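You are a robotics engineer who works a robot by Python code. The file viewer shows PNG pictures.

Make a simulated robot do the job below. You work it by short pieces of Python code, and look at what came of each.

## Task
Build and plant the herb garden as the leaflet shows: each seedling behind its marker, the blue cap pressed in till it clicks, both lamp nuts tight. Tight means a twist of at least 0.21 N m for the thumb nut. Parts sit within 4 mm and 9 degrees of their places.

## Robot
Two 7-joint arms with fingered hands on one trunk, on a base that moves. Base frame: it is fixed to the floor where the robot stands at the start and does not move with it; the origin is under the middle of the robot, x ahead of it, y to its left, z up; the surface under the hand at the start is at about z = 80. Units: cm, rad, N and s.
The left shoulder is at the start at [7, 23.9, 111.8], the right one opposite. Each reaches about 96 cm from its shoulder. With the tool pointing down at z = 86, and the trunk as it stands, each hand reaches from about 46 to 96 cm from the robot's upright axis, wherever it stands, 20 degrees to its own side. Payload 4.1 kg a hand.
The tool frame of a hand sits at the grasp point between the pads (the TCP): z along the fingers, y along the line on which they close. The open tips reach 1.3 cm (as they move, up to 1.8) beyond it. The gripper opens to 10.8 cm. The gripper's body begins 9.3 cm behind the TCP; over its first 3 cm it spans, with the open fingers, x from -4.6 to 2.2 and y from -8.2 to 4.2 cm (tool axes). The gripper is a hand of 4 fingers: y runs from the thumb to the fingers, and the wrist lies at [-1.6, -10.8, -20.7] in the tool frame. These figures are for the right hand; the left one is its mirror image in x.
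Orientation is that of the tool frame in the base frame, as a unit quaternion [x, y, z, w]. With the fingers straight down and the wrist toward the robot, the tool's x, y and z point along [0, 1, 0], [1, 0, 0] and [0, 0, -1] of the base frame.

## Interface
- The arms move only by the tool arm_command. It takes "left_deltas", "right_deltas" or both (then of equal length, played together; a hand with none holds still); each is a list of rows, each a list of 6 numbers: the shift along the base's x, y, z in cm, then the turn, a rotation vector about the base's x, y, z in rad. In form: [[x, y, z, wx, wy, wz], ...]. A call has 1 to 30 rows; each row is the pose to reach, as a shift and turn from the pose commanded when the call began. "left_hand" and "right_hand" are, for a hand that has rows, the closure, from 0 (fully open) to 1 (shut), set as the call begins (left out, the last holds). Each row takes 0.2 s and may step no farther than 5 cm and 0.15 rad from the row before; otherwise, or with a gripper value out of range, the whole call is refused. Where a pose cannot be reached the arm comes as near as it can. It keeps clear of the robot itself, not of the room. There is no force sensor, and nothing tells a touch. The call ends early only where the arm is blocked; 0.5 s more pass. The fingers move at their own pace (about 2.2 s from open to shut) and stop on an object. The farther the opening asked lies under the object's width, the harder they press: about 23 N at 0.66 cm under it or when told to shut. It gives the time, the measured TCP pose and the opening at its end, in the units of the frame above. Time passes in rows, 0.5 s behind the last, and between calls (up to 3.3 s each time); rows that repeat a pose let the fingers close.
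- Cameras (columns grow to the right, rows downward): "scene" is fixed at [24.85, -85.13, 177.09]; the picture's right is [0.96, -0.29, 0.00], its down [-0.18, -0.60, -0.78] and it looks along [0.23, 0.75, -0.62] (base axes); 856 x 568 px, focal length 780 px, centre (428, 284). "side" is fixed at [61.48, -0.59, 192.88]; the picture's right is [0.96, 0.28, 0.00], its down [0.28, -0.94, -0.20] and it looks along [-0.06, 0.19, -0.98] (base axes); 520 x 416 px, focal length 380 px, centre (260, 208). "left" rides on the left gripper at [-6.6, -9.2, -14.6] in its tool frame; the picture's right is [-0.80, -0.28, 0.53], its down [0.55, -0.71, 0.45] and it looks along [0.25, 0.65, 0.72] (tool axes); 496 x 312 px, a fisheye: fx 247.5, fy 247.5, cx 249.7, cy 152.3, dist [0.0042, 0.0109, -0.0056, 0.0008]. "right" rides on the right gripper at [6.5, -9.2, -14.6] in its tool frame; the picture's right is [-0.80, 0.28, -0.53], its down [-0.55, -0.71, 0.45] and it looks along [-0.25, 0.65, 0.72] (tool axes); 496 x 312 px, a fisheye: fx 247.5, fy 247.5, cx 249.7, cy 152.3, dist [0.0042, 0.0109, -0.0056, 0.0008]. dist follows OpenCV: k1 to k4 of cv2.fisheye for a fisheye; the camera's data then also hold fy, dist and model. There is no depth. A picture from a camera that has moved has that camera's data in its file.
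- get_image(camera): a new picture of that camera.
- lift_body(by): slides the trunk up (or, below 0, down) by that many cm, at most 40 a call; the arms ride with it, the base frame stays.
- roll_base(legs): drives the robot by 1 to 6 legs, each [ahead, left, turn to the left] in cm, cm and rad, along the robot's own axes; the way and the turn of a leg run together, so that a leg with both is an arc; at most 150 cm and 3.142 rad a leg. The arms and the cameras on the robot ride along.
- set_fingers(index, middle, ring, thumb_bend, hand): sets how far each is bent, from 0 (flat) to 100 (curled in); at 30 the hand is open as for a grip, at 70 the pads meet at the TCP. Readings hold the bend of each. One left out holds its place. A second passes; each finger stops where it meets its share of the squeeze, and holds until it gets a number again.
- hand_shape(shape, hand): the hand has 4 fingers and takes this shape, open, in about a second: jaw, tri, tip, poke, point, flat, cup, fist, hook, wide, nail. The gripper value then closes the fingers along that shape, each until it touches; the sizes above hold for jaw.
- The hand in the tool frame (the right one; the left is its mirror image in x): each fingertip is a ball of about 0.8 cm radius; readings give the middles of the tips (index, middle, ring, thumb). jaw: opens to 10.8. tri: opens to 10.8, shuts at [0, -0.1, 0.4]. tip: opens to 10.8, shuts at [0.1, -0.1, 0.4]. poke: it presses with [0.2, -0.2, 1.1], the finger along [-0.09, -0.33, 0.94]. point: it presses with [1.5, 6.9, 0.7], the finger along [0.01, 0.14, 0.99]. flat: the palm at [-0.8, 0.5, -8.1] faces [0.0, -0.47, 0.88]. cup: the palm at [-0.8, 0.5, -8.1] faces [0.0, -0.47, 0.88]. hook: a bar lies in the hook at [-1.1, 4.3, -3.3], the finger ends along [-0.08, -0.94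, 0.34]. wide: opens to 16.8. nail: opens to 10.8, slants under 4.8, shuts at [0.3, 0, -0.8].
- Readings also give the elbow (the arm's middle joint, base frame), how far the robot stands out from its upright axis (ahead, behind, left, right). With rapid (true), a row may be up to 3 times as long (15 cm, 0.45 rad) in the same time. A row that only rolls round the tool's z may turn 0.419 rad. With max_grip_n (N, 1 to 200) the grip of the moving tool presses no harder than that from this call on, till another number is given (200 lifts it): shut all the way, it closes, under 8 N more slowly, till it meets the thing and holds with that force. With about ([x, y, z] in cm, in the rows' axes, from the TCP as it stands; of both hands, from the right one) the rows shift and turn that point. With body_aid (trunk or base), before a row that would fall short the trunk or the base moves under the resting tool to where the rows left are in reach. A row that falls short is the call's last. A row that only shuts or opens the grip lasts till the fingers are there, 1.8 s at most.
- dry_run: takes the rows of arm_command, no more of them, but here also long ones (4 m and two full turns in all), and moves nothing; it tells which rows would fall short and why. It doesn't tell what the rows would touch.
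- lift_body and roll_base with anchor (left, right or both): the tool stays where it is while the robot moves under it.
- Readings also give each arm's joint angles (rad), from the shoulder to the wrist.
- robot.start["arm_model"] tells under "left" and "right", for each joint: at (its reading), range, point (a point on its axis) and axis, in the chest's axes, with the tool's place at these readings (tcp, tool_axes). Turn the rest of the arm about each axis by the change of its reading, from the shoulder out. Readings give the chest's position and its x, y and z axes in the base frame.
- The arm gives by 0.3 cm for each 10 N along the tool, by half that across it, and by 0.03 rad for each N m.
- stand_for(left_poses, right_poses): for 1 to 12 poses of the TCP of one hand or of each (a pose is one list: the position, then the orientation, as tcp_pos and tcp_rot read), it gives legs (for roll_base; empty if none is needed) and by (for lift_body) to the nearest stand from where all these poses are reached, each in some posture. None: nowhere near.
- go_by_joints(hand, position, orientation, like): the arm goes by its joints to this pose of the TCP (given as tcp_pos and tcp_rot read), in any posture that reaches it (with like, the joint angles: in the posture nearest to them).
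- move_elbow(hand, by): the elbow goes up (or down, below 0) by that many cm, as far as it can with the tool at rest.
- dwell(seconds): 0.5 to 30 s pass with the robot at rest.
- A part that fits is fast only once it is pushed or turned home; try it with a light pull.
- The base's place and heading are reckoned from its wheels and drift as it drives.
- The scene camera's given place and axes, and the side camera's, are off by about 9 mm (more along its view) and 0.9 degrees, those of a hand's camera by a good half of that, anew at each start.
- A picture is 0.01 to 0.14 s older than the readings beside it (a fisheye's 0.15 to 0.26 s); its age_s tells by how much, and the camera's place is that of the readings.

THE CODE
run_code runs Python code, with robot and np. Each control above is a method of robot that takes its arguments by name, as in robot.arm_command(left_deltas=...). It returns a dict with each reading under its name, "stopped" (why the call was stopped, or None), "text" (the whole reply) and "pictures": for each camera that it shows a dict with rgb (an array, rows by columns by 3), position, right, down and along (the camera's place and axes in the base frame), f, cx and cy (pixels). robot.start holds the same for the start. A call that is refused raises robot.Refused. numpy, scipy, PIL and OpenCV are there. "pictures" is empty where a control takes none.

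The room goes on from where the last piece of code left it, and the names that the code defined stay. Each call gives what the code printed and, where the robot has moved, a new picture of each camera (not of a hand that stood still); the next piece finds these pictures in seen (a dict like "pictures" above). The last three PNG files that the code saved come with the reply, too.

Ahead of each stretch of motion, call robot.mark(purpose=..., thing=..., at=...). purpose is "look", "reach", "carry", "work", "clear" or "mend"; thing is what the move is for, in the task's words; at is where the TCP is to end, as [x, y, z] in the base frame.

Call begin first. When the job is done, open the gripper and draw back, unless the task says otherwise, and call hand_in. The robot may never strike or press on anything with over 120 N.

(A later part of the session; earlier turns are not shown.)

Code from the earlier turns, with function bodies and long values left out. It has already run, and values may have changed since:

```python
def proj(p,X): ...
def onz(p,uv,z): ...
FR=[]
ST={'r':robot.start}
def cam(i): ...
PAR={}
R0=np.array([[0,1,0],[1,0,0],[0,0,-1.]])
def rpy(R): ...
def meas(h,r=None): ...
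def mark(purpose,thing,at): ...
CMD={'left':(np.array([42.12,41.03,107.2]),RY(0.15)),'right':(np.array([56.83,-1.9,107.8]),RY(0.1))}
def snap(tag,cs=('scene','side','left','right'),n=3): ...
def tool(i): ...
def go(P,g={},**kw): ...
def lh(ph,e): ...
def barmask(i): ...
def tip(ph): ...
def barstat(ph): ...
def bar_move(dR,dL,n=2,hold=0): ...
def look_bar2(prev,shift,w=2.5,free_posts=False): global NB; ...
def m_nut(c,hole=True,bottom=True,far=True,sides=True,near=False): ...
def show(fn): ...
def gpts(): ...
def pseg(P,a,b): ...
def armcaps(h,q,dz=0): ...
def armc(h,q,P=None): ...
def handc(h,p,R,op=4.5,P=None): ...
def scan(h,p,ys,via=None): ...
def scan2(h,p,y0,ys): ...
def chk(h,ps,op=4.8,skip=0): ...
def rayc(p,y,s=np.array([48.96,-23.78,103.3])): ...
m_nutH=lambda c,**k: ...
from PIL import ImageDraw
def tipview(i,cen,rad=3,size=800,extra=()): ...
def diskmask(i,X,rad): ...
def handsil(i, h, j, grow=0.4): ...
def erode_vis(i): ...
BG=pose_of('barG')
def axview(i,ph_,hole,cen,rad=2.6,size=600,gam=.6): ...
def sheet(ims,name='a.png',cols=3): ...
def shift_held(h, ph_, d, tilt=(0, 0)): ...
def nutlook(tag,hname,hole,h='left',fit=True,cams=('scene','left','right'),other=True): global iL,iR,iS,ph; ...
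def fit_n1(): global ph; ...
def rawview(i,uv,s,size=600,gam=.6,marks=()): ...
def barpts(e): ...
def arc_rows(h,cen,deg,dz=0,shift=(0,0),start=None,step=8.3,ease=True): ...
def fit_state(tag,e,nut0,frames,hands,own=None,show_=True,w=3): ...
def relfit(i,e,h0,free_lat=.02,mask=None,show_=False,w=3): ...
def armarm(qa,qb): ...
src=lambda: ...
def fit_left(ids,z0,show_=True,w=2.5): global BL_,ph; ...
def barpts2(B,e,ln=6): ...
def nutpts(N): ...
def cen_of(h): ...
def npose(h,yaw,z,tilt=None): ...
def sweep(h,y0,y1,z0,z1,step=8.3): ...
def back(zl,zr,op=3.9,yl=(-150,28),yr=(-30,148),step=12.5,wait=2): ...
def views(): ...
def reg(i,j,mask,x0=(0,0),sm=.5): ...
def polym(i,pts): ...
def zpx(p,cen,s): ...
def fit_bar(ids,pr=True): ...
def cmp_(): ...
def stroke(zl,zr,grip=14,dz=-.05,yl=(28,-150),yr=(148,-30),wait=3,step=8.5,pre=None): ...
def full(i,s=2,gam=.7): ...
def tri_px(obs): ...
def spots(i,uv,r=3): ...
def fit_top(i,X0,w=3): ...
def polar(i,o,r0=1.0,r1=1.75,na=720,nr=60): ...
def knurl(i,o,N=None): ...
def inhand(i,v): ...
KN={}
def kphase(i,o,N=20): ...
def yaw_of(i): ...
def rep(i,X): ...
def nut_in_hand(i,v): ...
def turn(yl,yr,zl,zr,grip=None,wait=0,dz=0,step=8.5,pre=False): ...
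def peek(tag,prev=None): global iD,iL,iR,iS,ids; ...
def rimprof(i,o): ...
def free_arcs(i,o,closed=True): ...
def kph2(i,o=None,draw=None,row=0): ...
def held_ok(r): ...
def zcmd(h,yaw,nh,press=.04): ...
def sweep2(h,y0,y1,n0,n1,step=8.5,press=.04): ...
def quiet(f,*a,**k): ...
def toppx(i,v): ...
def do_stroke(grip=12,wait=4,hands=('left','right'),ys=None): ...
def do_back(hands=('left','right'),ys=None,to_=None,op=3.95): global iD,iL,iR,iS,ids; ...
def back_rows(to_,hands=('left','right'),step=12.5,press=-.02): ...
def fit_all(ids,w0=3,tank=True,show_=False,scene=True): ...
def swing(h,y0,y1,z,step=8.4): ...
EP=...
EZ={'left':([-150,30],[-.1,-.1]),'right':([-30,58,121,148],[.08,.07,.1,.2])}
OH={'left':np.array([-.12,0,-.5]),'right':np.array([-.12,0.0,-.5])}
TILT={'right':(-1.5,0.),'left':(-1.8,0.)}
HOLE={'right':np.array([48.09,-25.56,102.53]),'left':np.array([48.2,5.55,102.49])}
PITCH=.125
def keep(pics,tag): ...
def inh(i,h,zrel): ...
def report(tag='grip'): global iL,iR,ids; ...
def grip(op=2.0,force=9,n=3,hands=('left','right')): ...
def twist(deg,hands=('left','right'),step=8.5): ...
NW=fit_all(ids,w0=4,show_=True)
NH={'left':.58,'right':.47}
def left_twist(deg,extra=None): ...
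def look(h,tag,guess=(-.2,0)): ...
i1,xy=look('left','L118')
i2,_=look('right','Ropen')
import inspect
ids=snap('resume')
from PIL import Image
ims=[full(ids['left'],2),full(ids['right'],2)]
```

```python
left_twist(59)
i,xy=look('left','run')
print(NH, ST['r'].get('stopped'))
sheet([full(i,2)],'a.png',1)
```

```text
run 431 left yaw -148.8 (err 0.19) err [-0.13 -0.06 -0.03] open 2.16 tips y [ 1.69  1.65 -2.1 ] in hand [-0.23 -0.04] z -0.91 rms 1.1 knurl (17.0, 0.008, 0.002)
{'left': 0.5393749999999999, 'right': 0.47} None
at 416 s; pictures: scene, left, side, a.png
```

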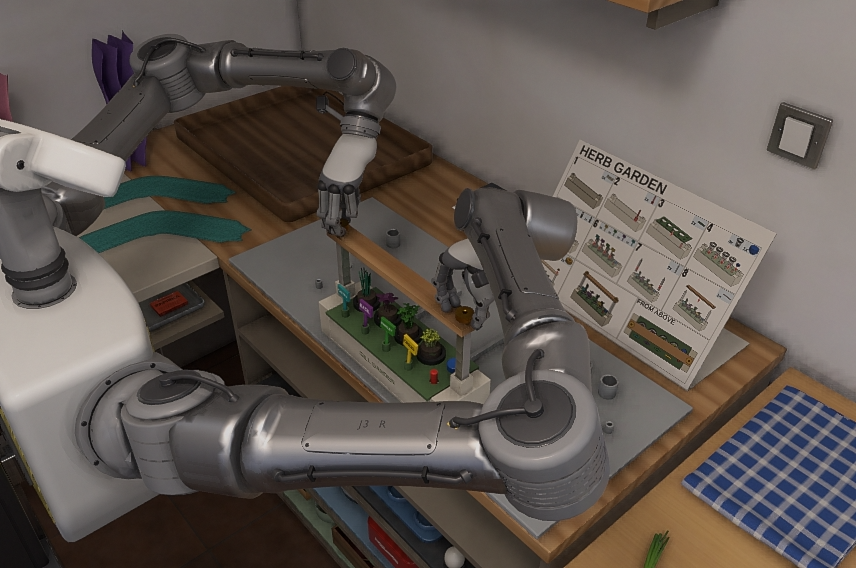

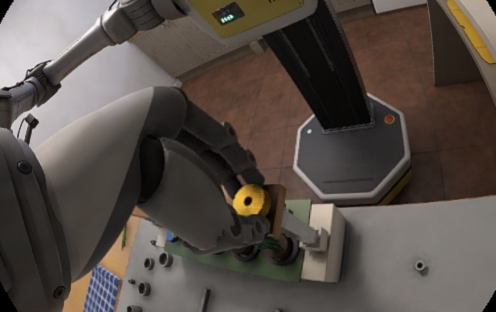

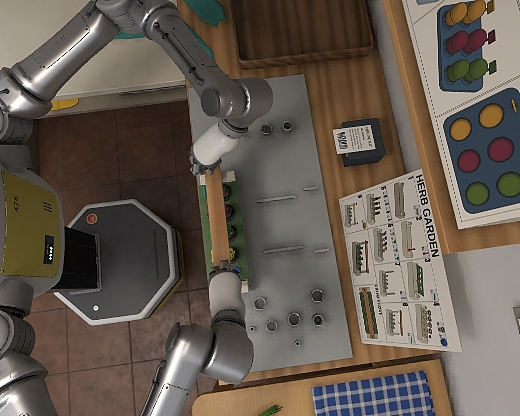

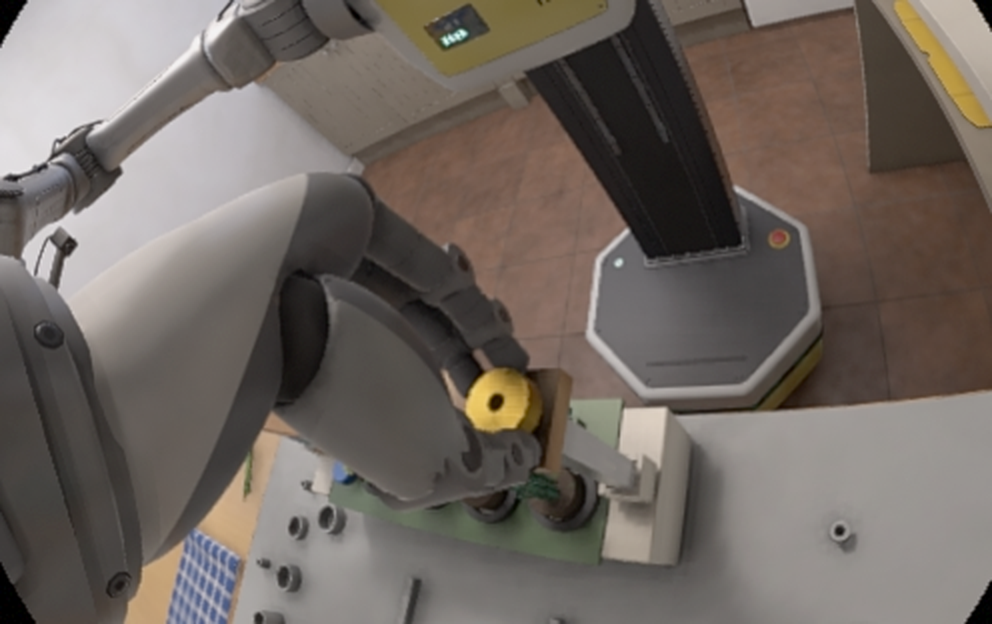

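```python
print(PAR['ndim'])
PAR['barG']=np.array([48.1,-10.05,102.52,0,0,-0.008])
Pl=[CMD['left']]*2+sweep2('left',-149,28,NH['left'],NH['left'],step=12.5,press=-.02)
p,R=npose('right',88,zcmd('right',88,NH['right'])); p=p+[.12,0,0]
print(len(Pl),p,CMD['right'][0])
mark('reach','thumb nuts (new grip)',Pl[-1][0])
quiet(go,{'left':Pl,'right':[(p,R)]*len(Pl)},{'left':1-3.95/10.8,'right':1-1.6/10.8},rapid=True,max_grip_n=200)
print(ST['r'].get('stopped'))
iR,xy=look('right','firm'); iL,xyl=look('left','open',guess=(-.4,0))
sheet([full(iL,2),full(iR,2)],'a.png',1)
```

```text
[1.36 0.94 0.3 ]
18 [ 48.17 -25.63 103.8 ] [ 48.05 -25.63 103.8 ]
None
  firm 432 right yaw 87.7 (err -0.21) err [-0.08  0.23  0.11] open 2.05 tips y [ 1.67  1.67 -1.9 ] in hand [-0.44  0.39] z -0.90 rms 0.2 knurl (0.0, 0.006, 0.006)
  open 433 left yaw 27.9 (err -0.18) err [-0.2   0.05 -0.12] open 3.91 tips y [ 2.69  2.82 -2.82] in hand [-0.43  0.41] z -1.01 rms 0.6 knurl (6.5, 0.007, 0.007)
at 420 s; pictures: scene, right, left, side, a.png
```

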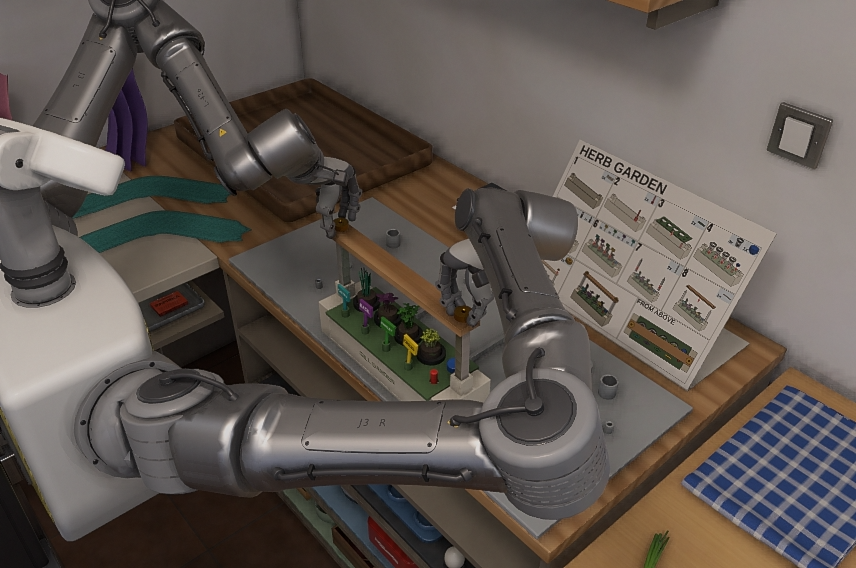

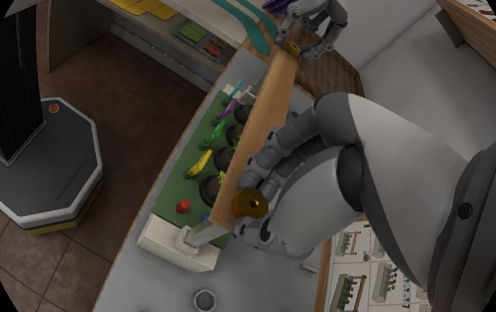

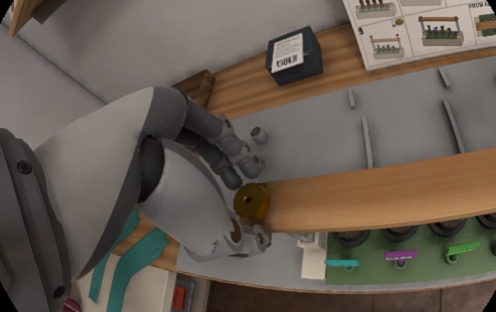

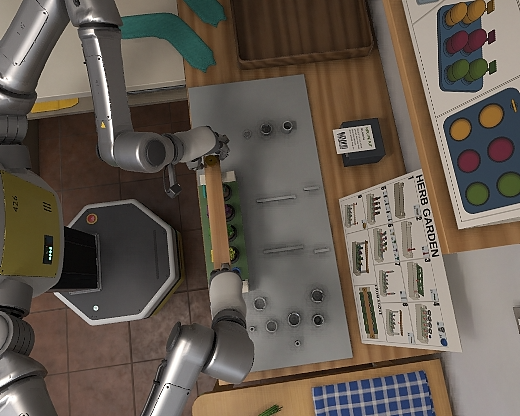

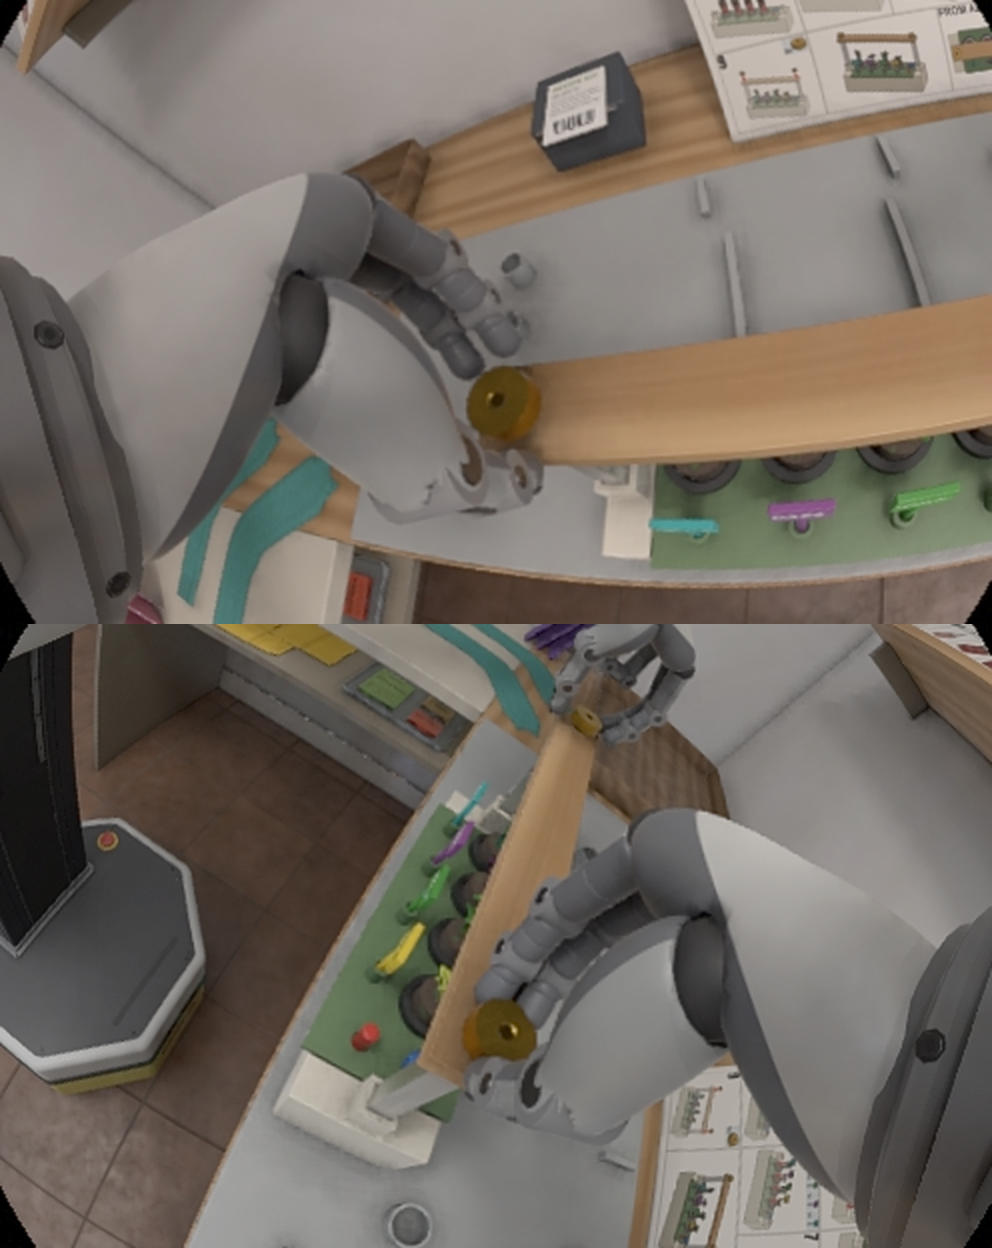

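```python
ids=snap('firm')
NW=fit_all(ids,show_=True)
print(PAR['barG'],PAR['tank2'])
for h,e_ in(('left',1),('right',-1)):
    t,R=tool(ids[h]); v=(R@R0.T).T@(NW[h]()[0]-t); d=NW[h]()[0]-lh(BG,e_)
    print(h,'nut-hole',d.round(2),'in hand',v.round(2),'hole',lh(BG,e_).round(2))
print(ST['r']['right_fingertips'])
```

```text
firm {'scene': 434, 'side': 435, 'left': 436, 'right': 437}
rms 0.87 tank [48.1  -9.99 81.12] [-0.06 -0.24 -0.03] bar rot [-0.31 -0.1  -0.54]
 holes [ 48.17   5.72 102.46] [ 47.88 -25.5  102.62] in tank frame [ 0.15 15.69 21.35] [ -0.13 -15.53  21.49] tools [ 48.17   5.62 104.06] [ 48.09 -25.36 103.95]
  left nut rms 1.28 [ 48.11   5.61 103.02] - hole [-0.07 -0.11  0.56] tilt [-0.07 -0.73] in hand [-0.1   0.02 -1.04]
  right nut rms 0.96 [ 48.04 -25.42 103.09] - hole [0.16 0.08 0.47] tilt [0.92 0.99] in hand [-0.1   0.06 -0.85]
[ 48.03  -9.89 102.54  -0.01  -0.    -0.01] [48.1  -9.99 81.12 -0.   -0.   -0.  ]
left nut-hole [-0.07 -0.11  0.56] in hand [-0.1   0.02 -1.04] hole [ 48.17   5.72 102.46]
right nut-hole [0.16 0.08 0.47] in hand [-0.1   0.06 -0.85] hole [ 47.88 -25.5  102.62]
[[0.93, 1.67, 0.42], [-0.93, 1.67, 0.39], [-2.67, -0.37, -7.06], [-0.09, -1.9, 0.35]]
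at 420 s; pictures: a.png
```

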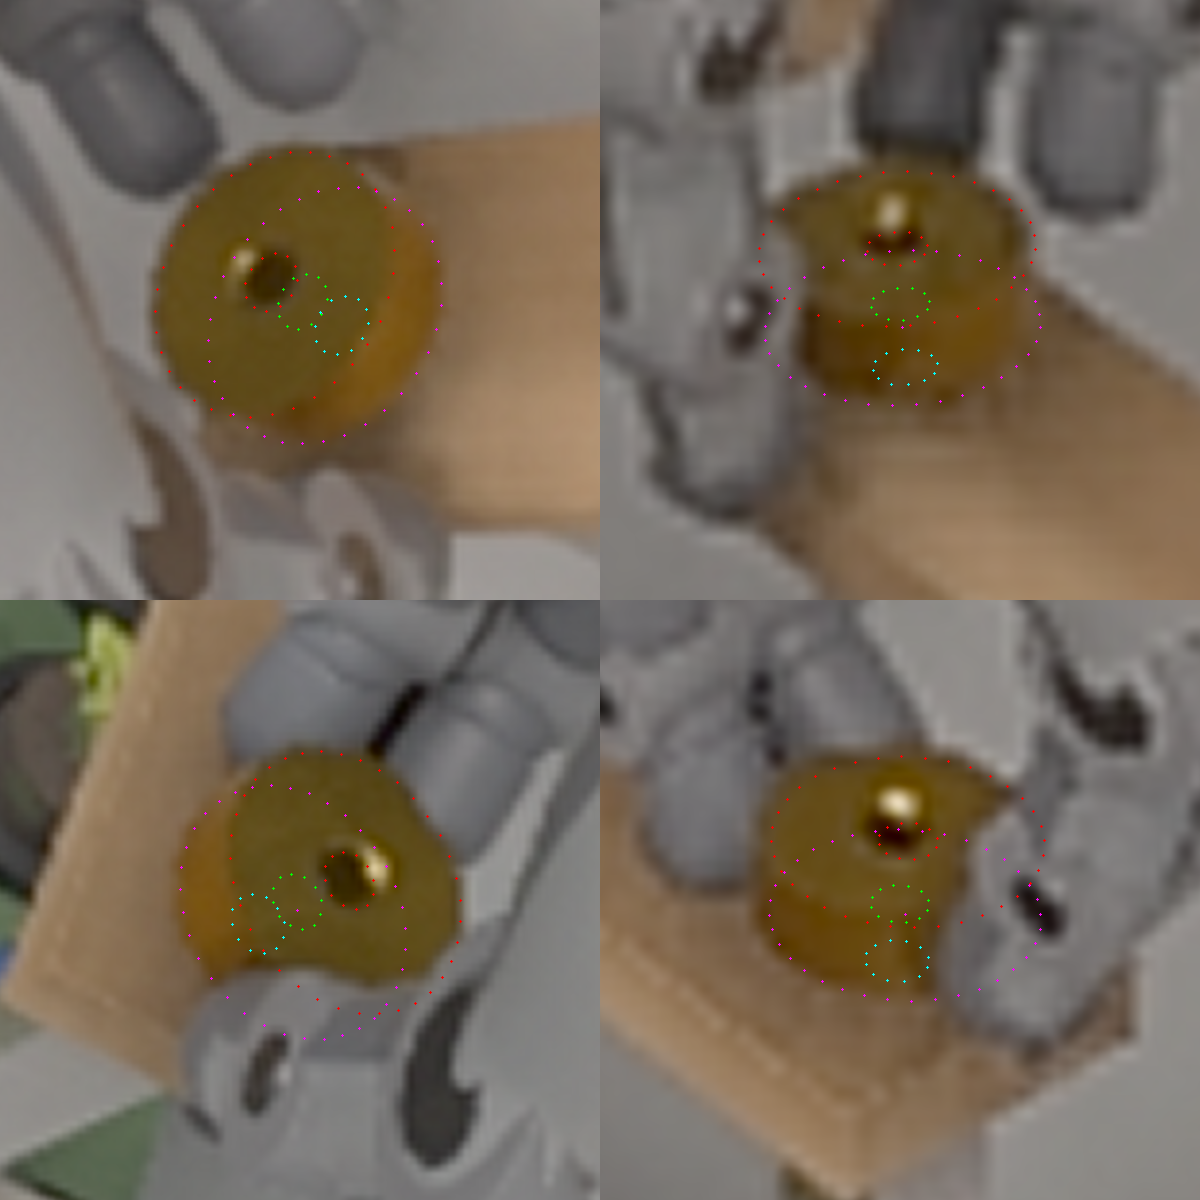

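```python
def look2(h,tag,guess=(-.15,0)):
    ii=quiet(snap,tag,(h,),6); i=ii[h]; r=ST['r']; t=np.array(r[h+'_fingertips']); tt,R=tool(i); z=HOLE[h][2]+NH[h]-tt[2]
    c=[fit_top(i,inhand(i,[guess[0]+dx,guess[1],z])) for dx in (0,-.25,.25)]
    xs=[]
    for o,e in c:
        px=proj(cam(i),o[0]+o[1]@[0,0,PAR['ndim'][1]]); X=onz(cam(i),px,tt[2]+z+PAR['ndim'][1]); xs.append(((R@R0.T).T@(X-tt))[:2])
    xs=np.array(xs); k=int(np.argmin([np.linalg.norm(xs-x,axis=1).sum() for x in xs])); KN[i]=c[k][0]
    print(' ',tag,i,h,'yaw %.1f (err %.2f)'%(yaw_of(i),rpy(meas(h)[1])[2]-rpy(CMD[h][1])[2]),'err',(meas(h)[0]-CMD[h][0]).round(2),'open',r[h+'_opening'],'tips',t[[0,1,3],:2].tolist(),'in hand',xs.round(2).tolist(),'z %.2f rms %.1f'%(z,c[k][1]),'knurl',kph2(i))
    return i,xs[k]
i0,_=look2('right','pre')
Pr=[(p+[.1,0,0],R) for p,R in sweep2('right',88,61,NH['right'],NH['right'],step=7,press=.08)]
Pl=[npose('left',28,zcmd('left',28,NH['left']))]*len(Pr)
mark('work','first thumb nut (tighten)',Pr[-1][0])
quiet(go,{'left':Pl,'right':Pr},{'left':1-2.0/10.8,'right':1-1.5/10.8},max_grip_n=200)
print(ST['r'].get('stopped'))
iR,xy=look2('right','tw1'); iL,xyl=look2('left','grip')
sheet([full(iL,2),full(iR,2)],'a.png',1)
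```

```text
pre 438 right yaw 87.7 (err -0.21) err [-0.08  0.23  0.11] open 2.05 tips [[0.93, 1.67], [-0.93, 1.67], [-0.09, -1.9]] in hand [[-0.02, 0.01], [-0.02, 0.02], [-0.02, 0.01]] z -0.90 rms 0.8 knurl (5.6, 0.006, 0.006)
None
  tw1 439 right yaw 60.9 (err -0.05) err [-0.06  0.17  0.13] open 2.0 tips [[0.93, 1.67], [-1.02, 1.61], [-0.06, -1.85]] in hand [[0.02, -0.0], [0.02, -0.0], [0.02, -0.0]] z -0.90 rms 1.1 knurl (15.6, 0.01, 0.006)
  grip 440 left yaw 27.8 (err -0.18) err [-0.23  0.02 -0.11] open 2.28 tips [[-0.91, 1.64], [1.0, 1.88], [0.18, -1.92]] in hand [[-0.09, 0.11], [-0.09, 0.11], [-0.09, 0.11]] z -0.99 rms 0.8 knurl (11.8, 0.007, 0.004)
at 422 s; pictures: scene, right, left, side, a.png
```

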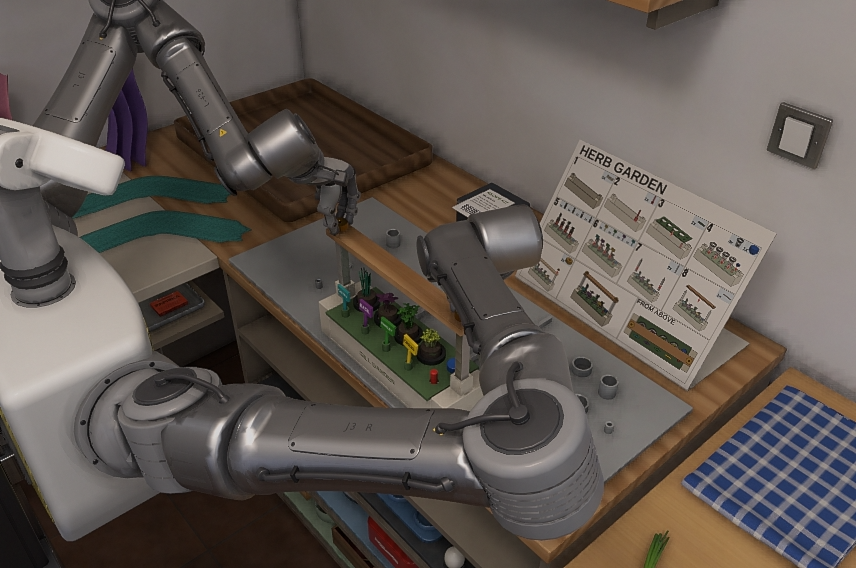

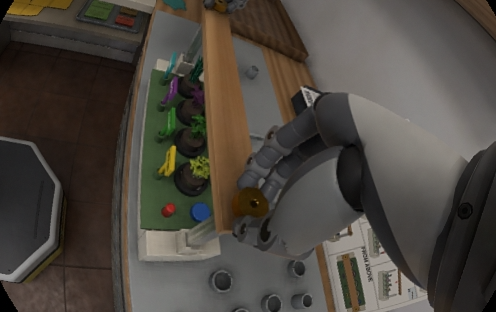

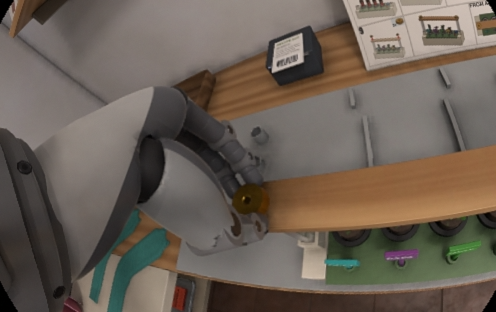

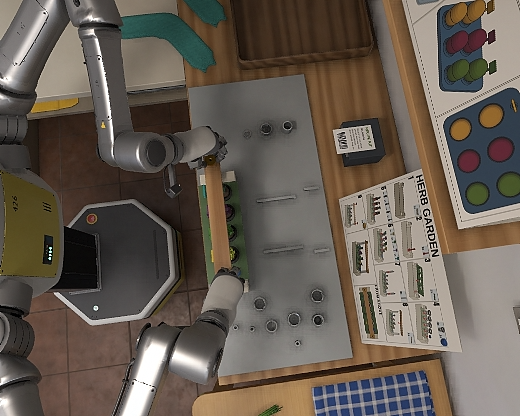

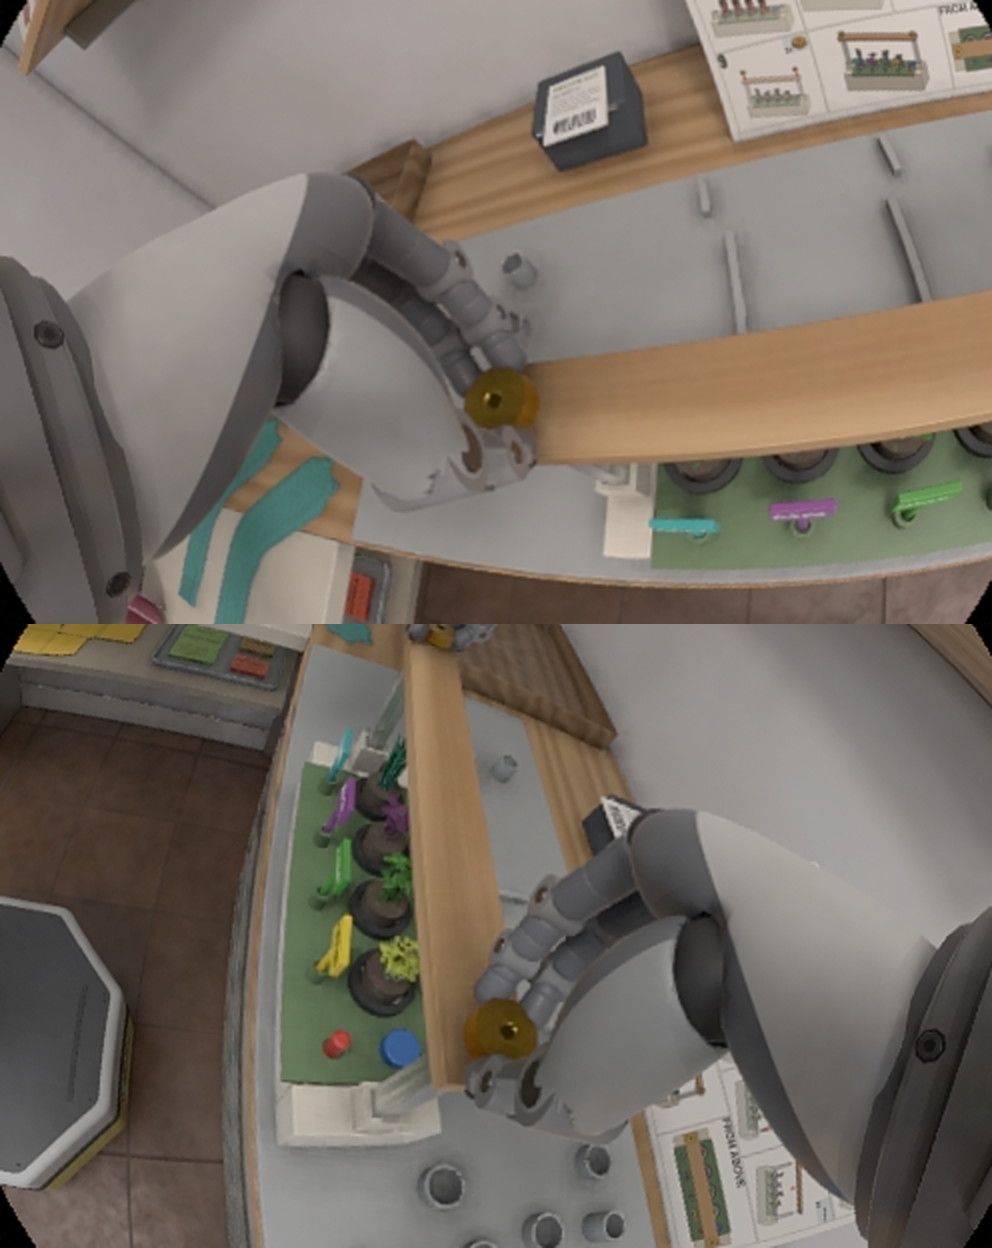

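```python
W=Image.new('RGB',(1800,130*4)); dr=ImageDraw.Draw(W)
for r_,i in enumerate((430,438,439,440)): print(i,kph2(i,draw=(W,dr),row=r_))
W.save('b.png')
ims=[]
for i in (430,438,439):
    o=KN[i]; uv=proj(cam(i),o[0]+o[1]@[0,0,.5]); a=FR[i]['rgb'][int(uv[1])-26:int(uv[1])+26,int(uv[0])-26:int(uv[0])+26].astype(float)
    a=np.clip((a-20)/110,0,1)*255
    ims.append(Image.fromarray(a.astype('u1')).resize((624,624),Image.BICUBIC))
sheet(ims,'a.png',3)
```

```text
430 (12.8, 0.011, 0.003)
438 (5.6, 0.006, 0.006)
439 (15.6, 0.01, 0.006)
440 (11.8, 0.007, 0.004)
at 422 s; pictures: b.png, a.png
```

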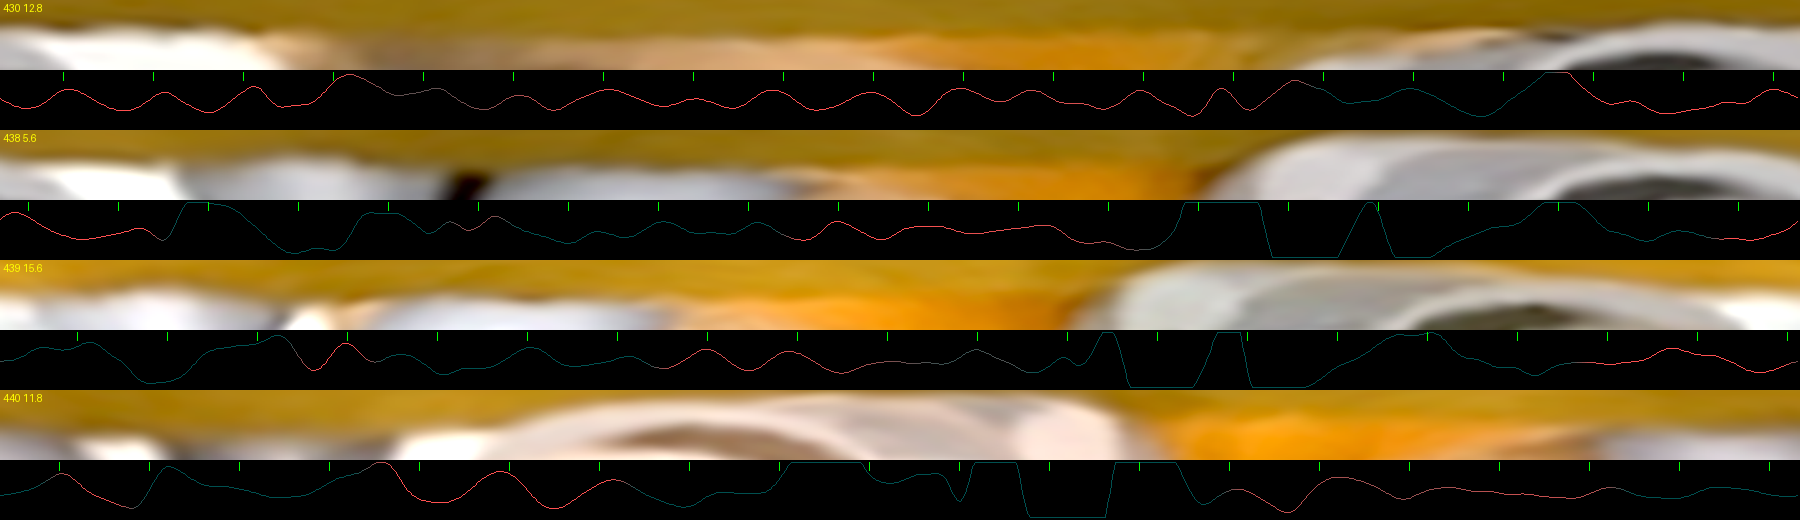

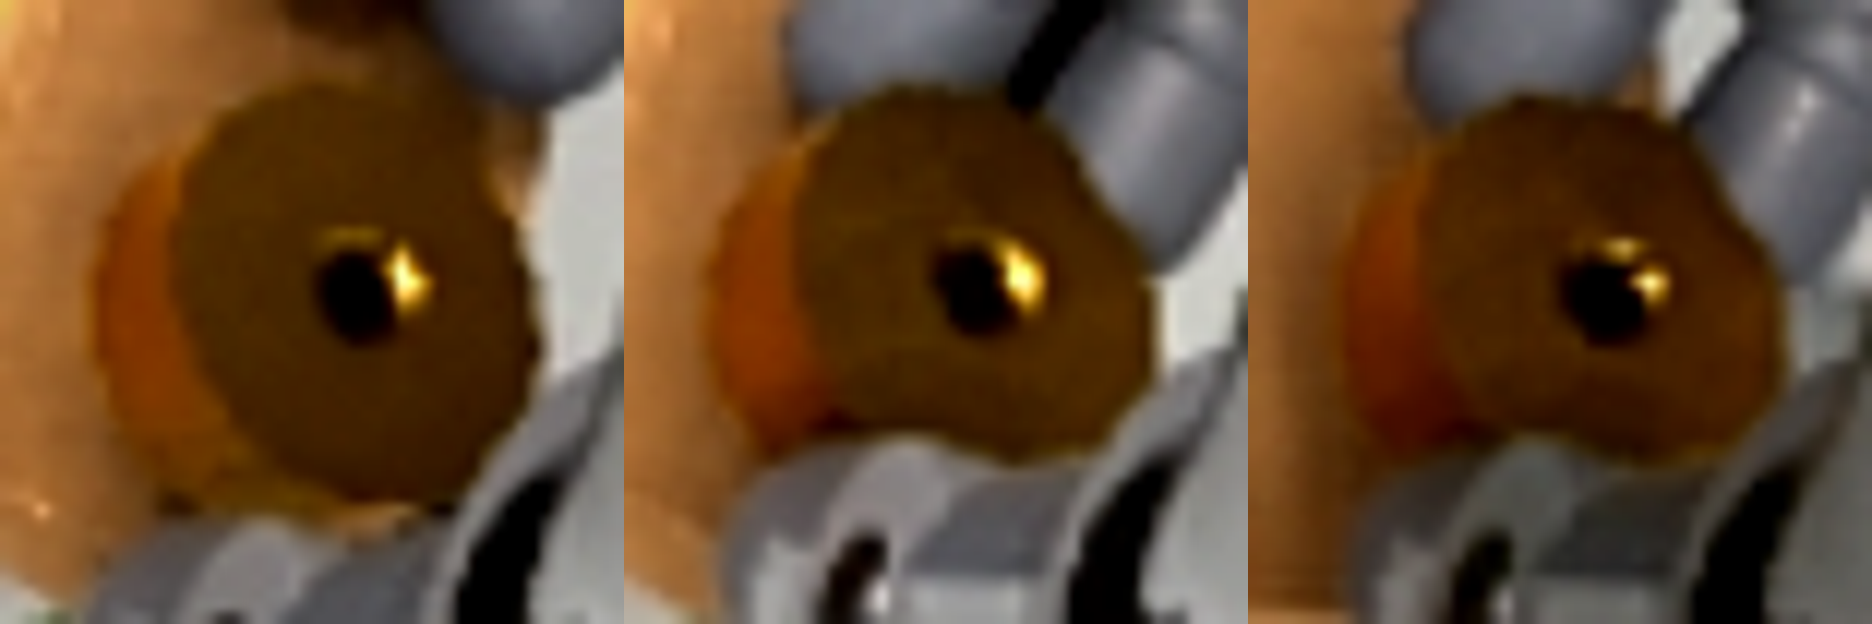

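```python
def both(degL,degR,opL=None,opR=None,offR=(.1,0,0),offL=(0,0,0),pressR=.08,pressL=.04,what='both thumb nuts'):
    P={}; g={}
    n=int(np.ceil(max(abs(degL or 0),abs(degR or 0))/8.4))+1
    for h,dg,op,off,pr in(('left',degL,opL,offL,pressL),('right',degR,opR,offR,pressR)):
        if dg is None: continue
        y0=round(float(rpy(CMD[h][1])[2]),2); n1=max(NH[h]-PITCH*dg/360,.45)
        v=np.ones(n); v[0]=v[-1]=.5; s=np.cumsum(v)/v.sum()
        P[h]=[(lambda q:(q[0]+off,q[1]))(npose(h,y0-dg*a,zcmd(h,y0-dg*a,NH[h]+(n1-NH[h])*a,pr))) for a in s]; NH[h]=n1
        if op is not None: g[h]=1-op/10.8
    mark('work',what,P[list(P)[-1]][-1][0]); quiet(go,P,g)
    if ST['r'].get('stopped'): print('STOPPED',ST['r']['stopped'])
both(59,27)
iR,xy=look2('right','tw2'); iL,xyl=look2('left','run')
sheet([full(iL,2),full(iR,2)],'a.png',1)
```

```text
tw2 441 right yaw 33.6 (err -0.41) err [-0.06  0.18  0.1 ] open 2.05 tips [[0.95, 1.79], [-1.02, 1.61], [-0.07, -1.81]] in hand [[-0.07, -0.01], [-0.07, -0.01], [-0.07, -0.0]] z -0.81 rms 1.0 knurl (4.8, 0.002, 0.006)
  run 442 left yaw -31.1 (err -0.06) err [-0.08  0.22 -0.1 ] open 2.27 tips [[-0.98, 1.58], [0.96, 1.63], [0.18, -1.95]] in hand [[-0.21, 0.12], [-0.21, 0.12], [-0.21, 0.12]] z -1.00 rms 1.1 knurl (2.2, 0.005, 0.006)
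at 424 s; pictures: scene, right, left, side, a.png
```

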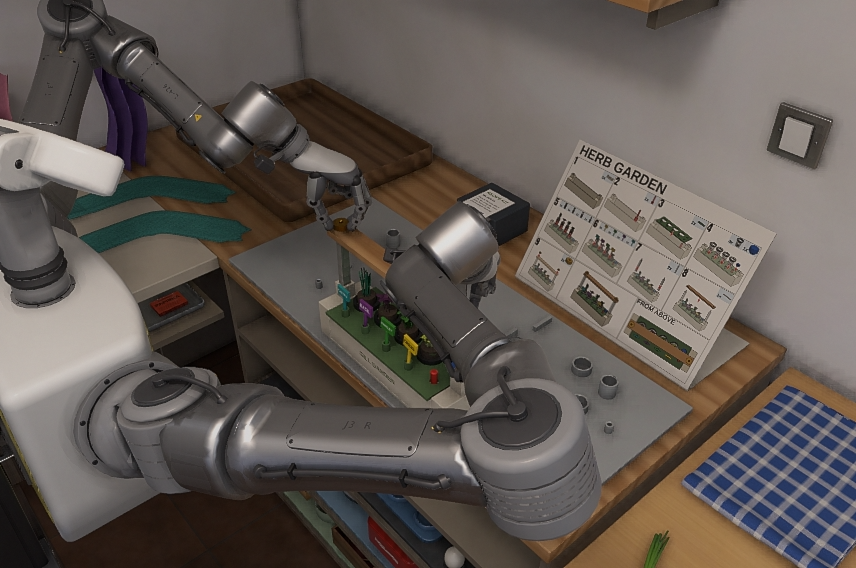

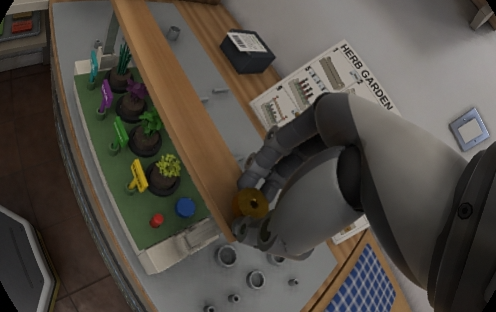

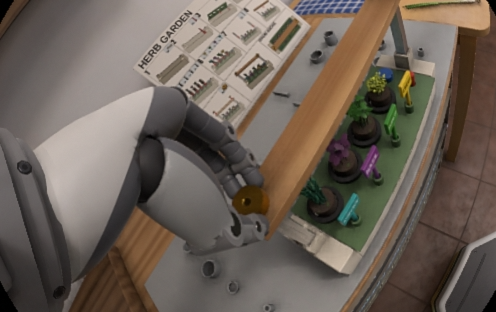

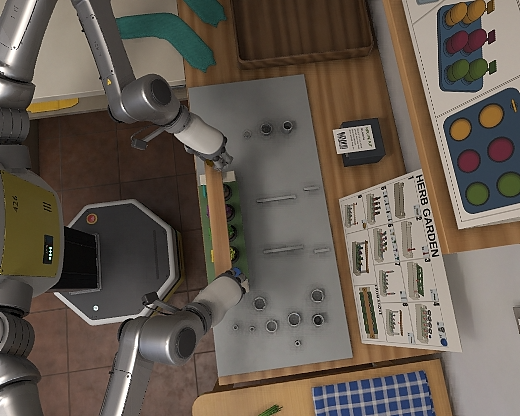

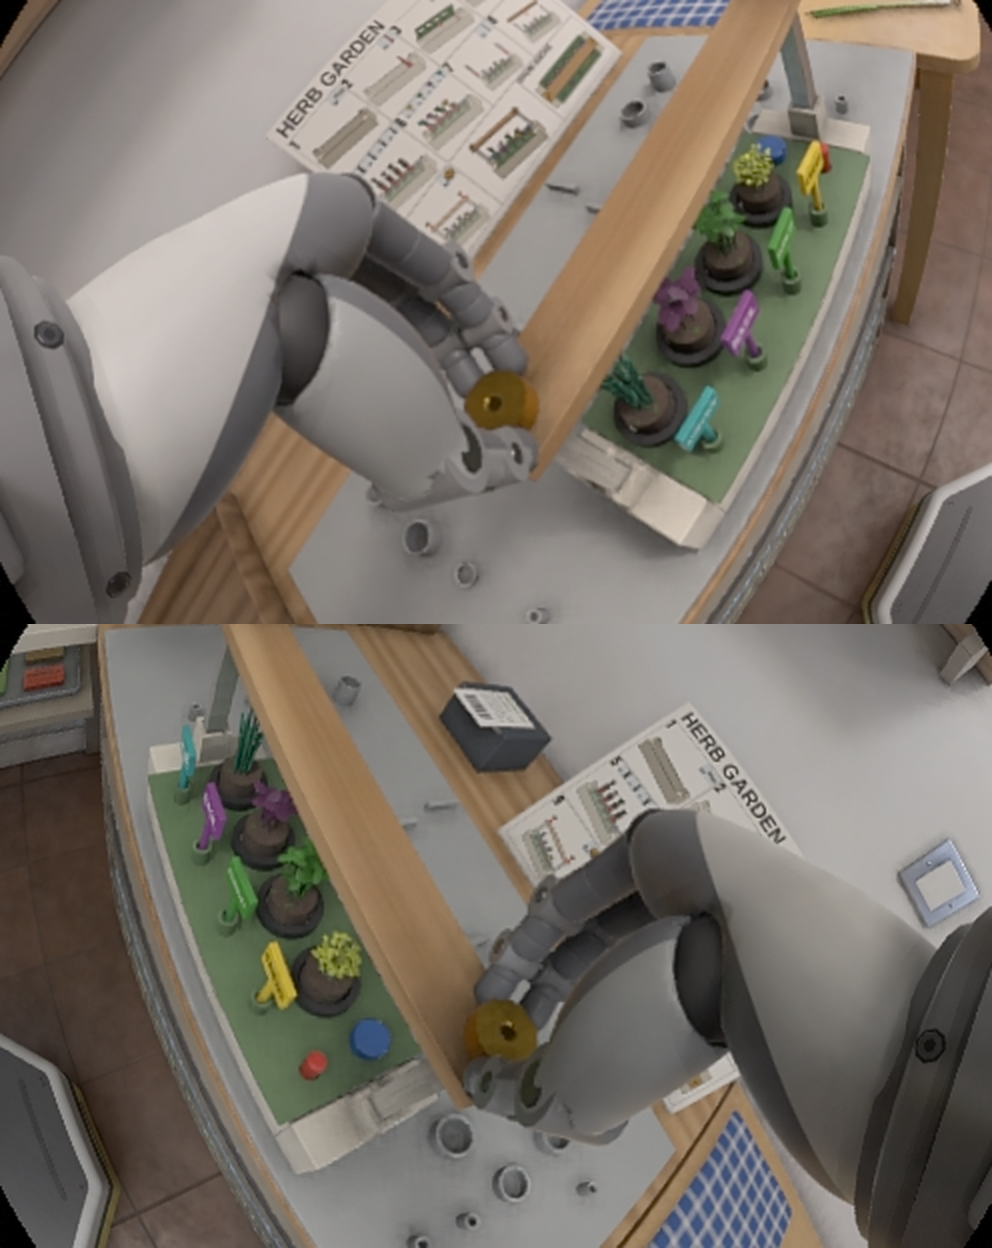

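```python
both(59,27)
iR,xy=look2('right','tw3'); iL,xyl=look2('left','run')
sheet([full(iL,2),full(iR,2)],'a.png',1)
W=Image.new('RGB',(1800,130*6)); dr=ImageDraw.Draw(W)
for r_,i in enumerate((439,441,iR,440,442,iL)): print(i,kph2(i,draw=(W,dr),row=r_))
W.save('b.png')
```

```text
tw3 443 right yaw 7.2 (err 0.18) err [-0.07  0.17  0.09] open 2.1 tips [[0.94, 1.64], [-1.02, 1.61], [-0.04, -1.8]] in hand [[0.04, -0.06], [-0.54, -0.28], [0.04, -0.06]] z -0.93 rms 1.3 knurl (13.2, 0.007, 0.006)
  run 444 left yaw -90.3 (err -0.36) err [-0.    0.08  0.14] open 2.11 tips [[-0.89, 1.53], [0.91, 1.72], [0.11, -2.13]] in hand [[0.12, -0.08], [-0.72, 0.03], [0.15, -0.07]] z -1.12 rms 1.3 knurl (2.0, 0.009, 0.005)
439 (15.6, 0.01, 0.006)
441 (4.8, 0.002, 0.006)
443 (13.2, 0.007, 0.006)
440 (11.8, 0.007, 0.004)
442 (2.2, 0.005, 0.006)
444 (2.0, 0.009, 0.005)
at 427 s; pictures: scene, right, left, side, a.png, b.png
```

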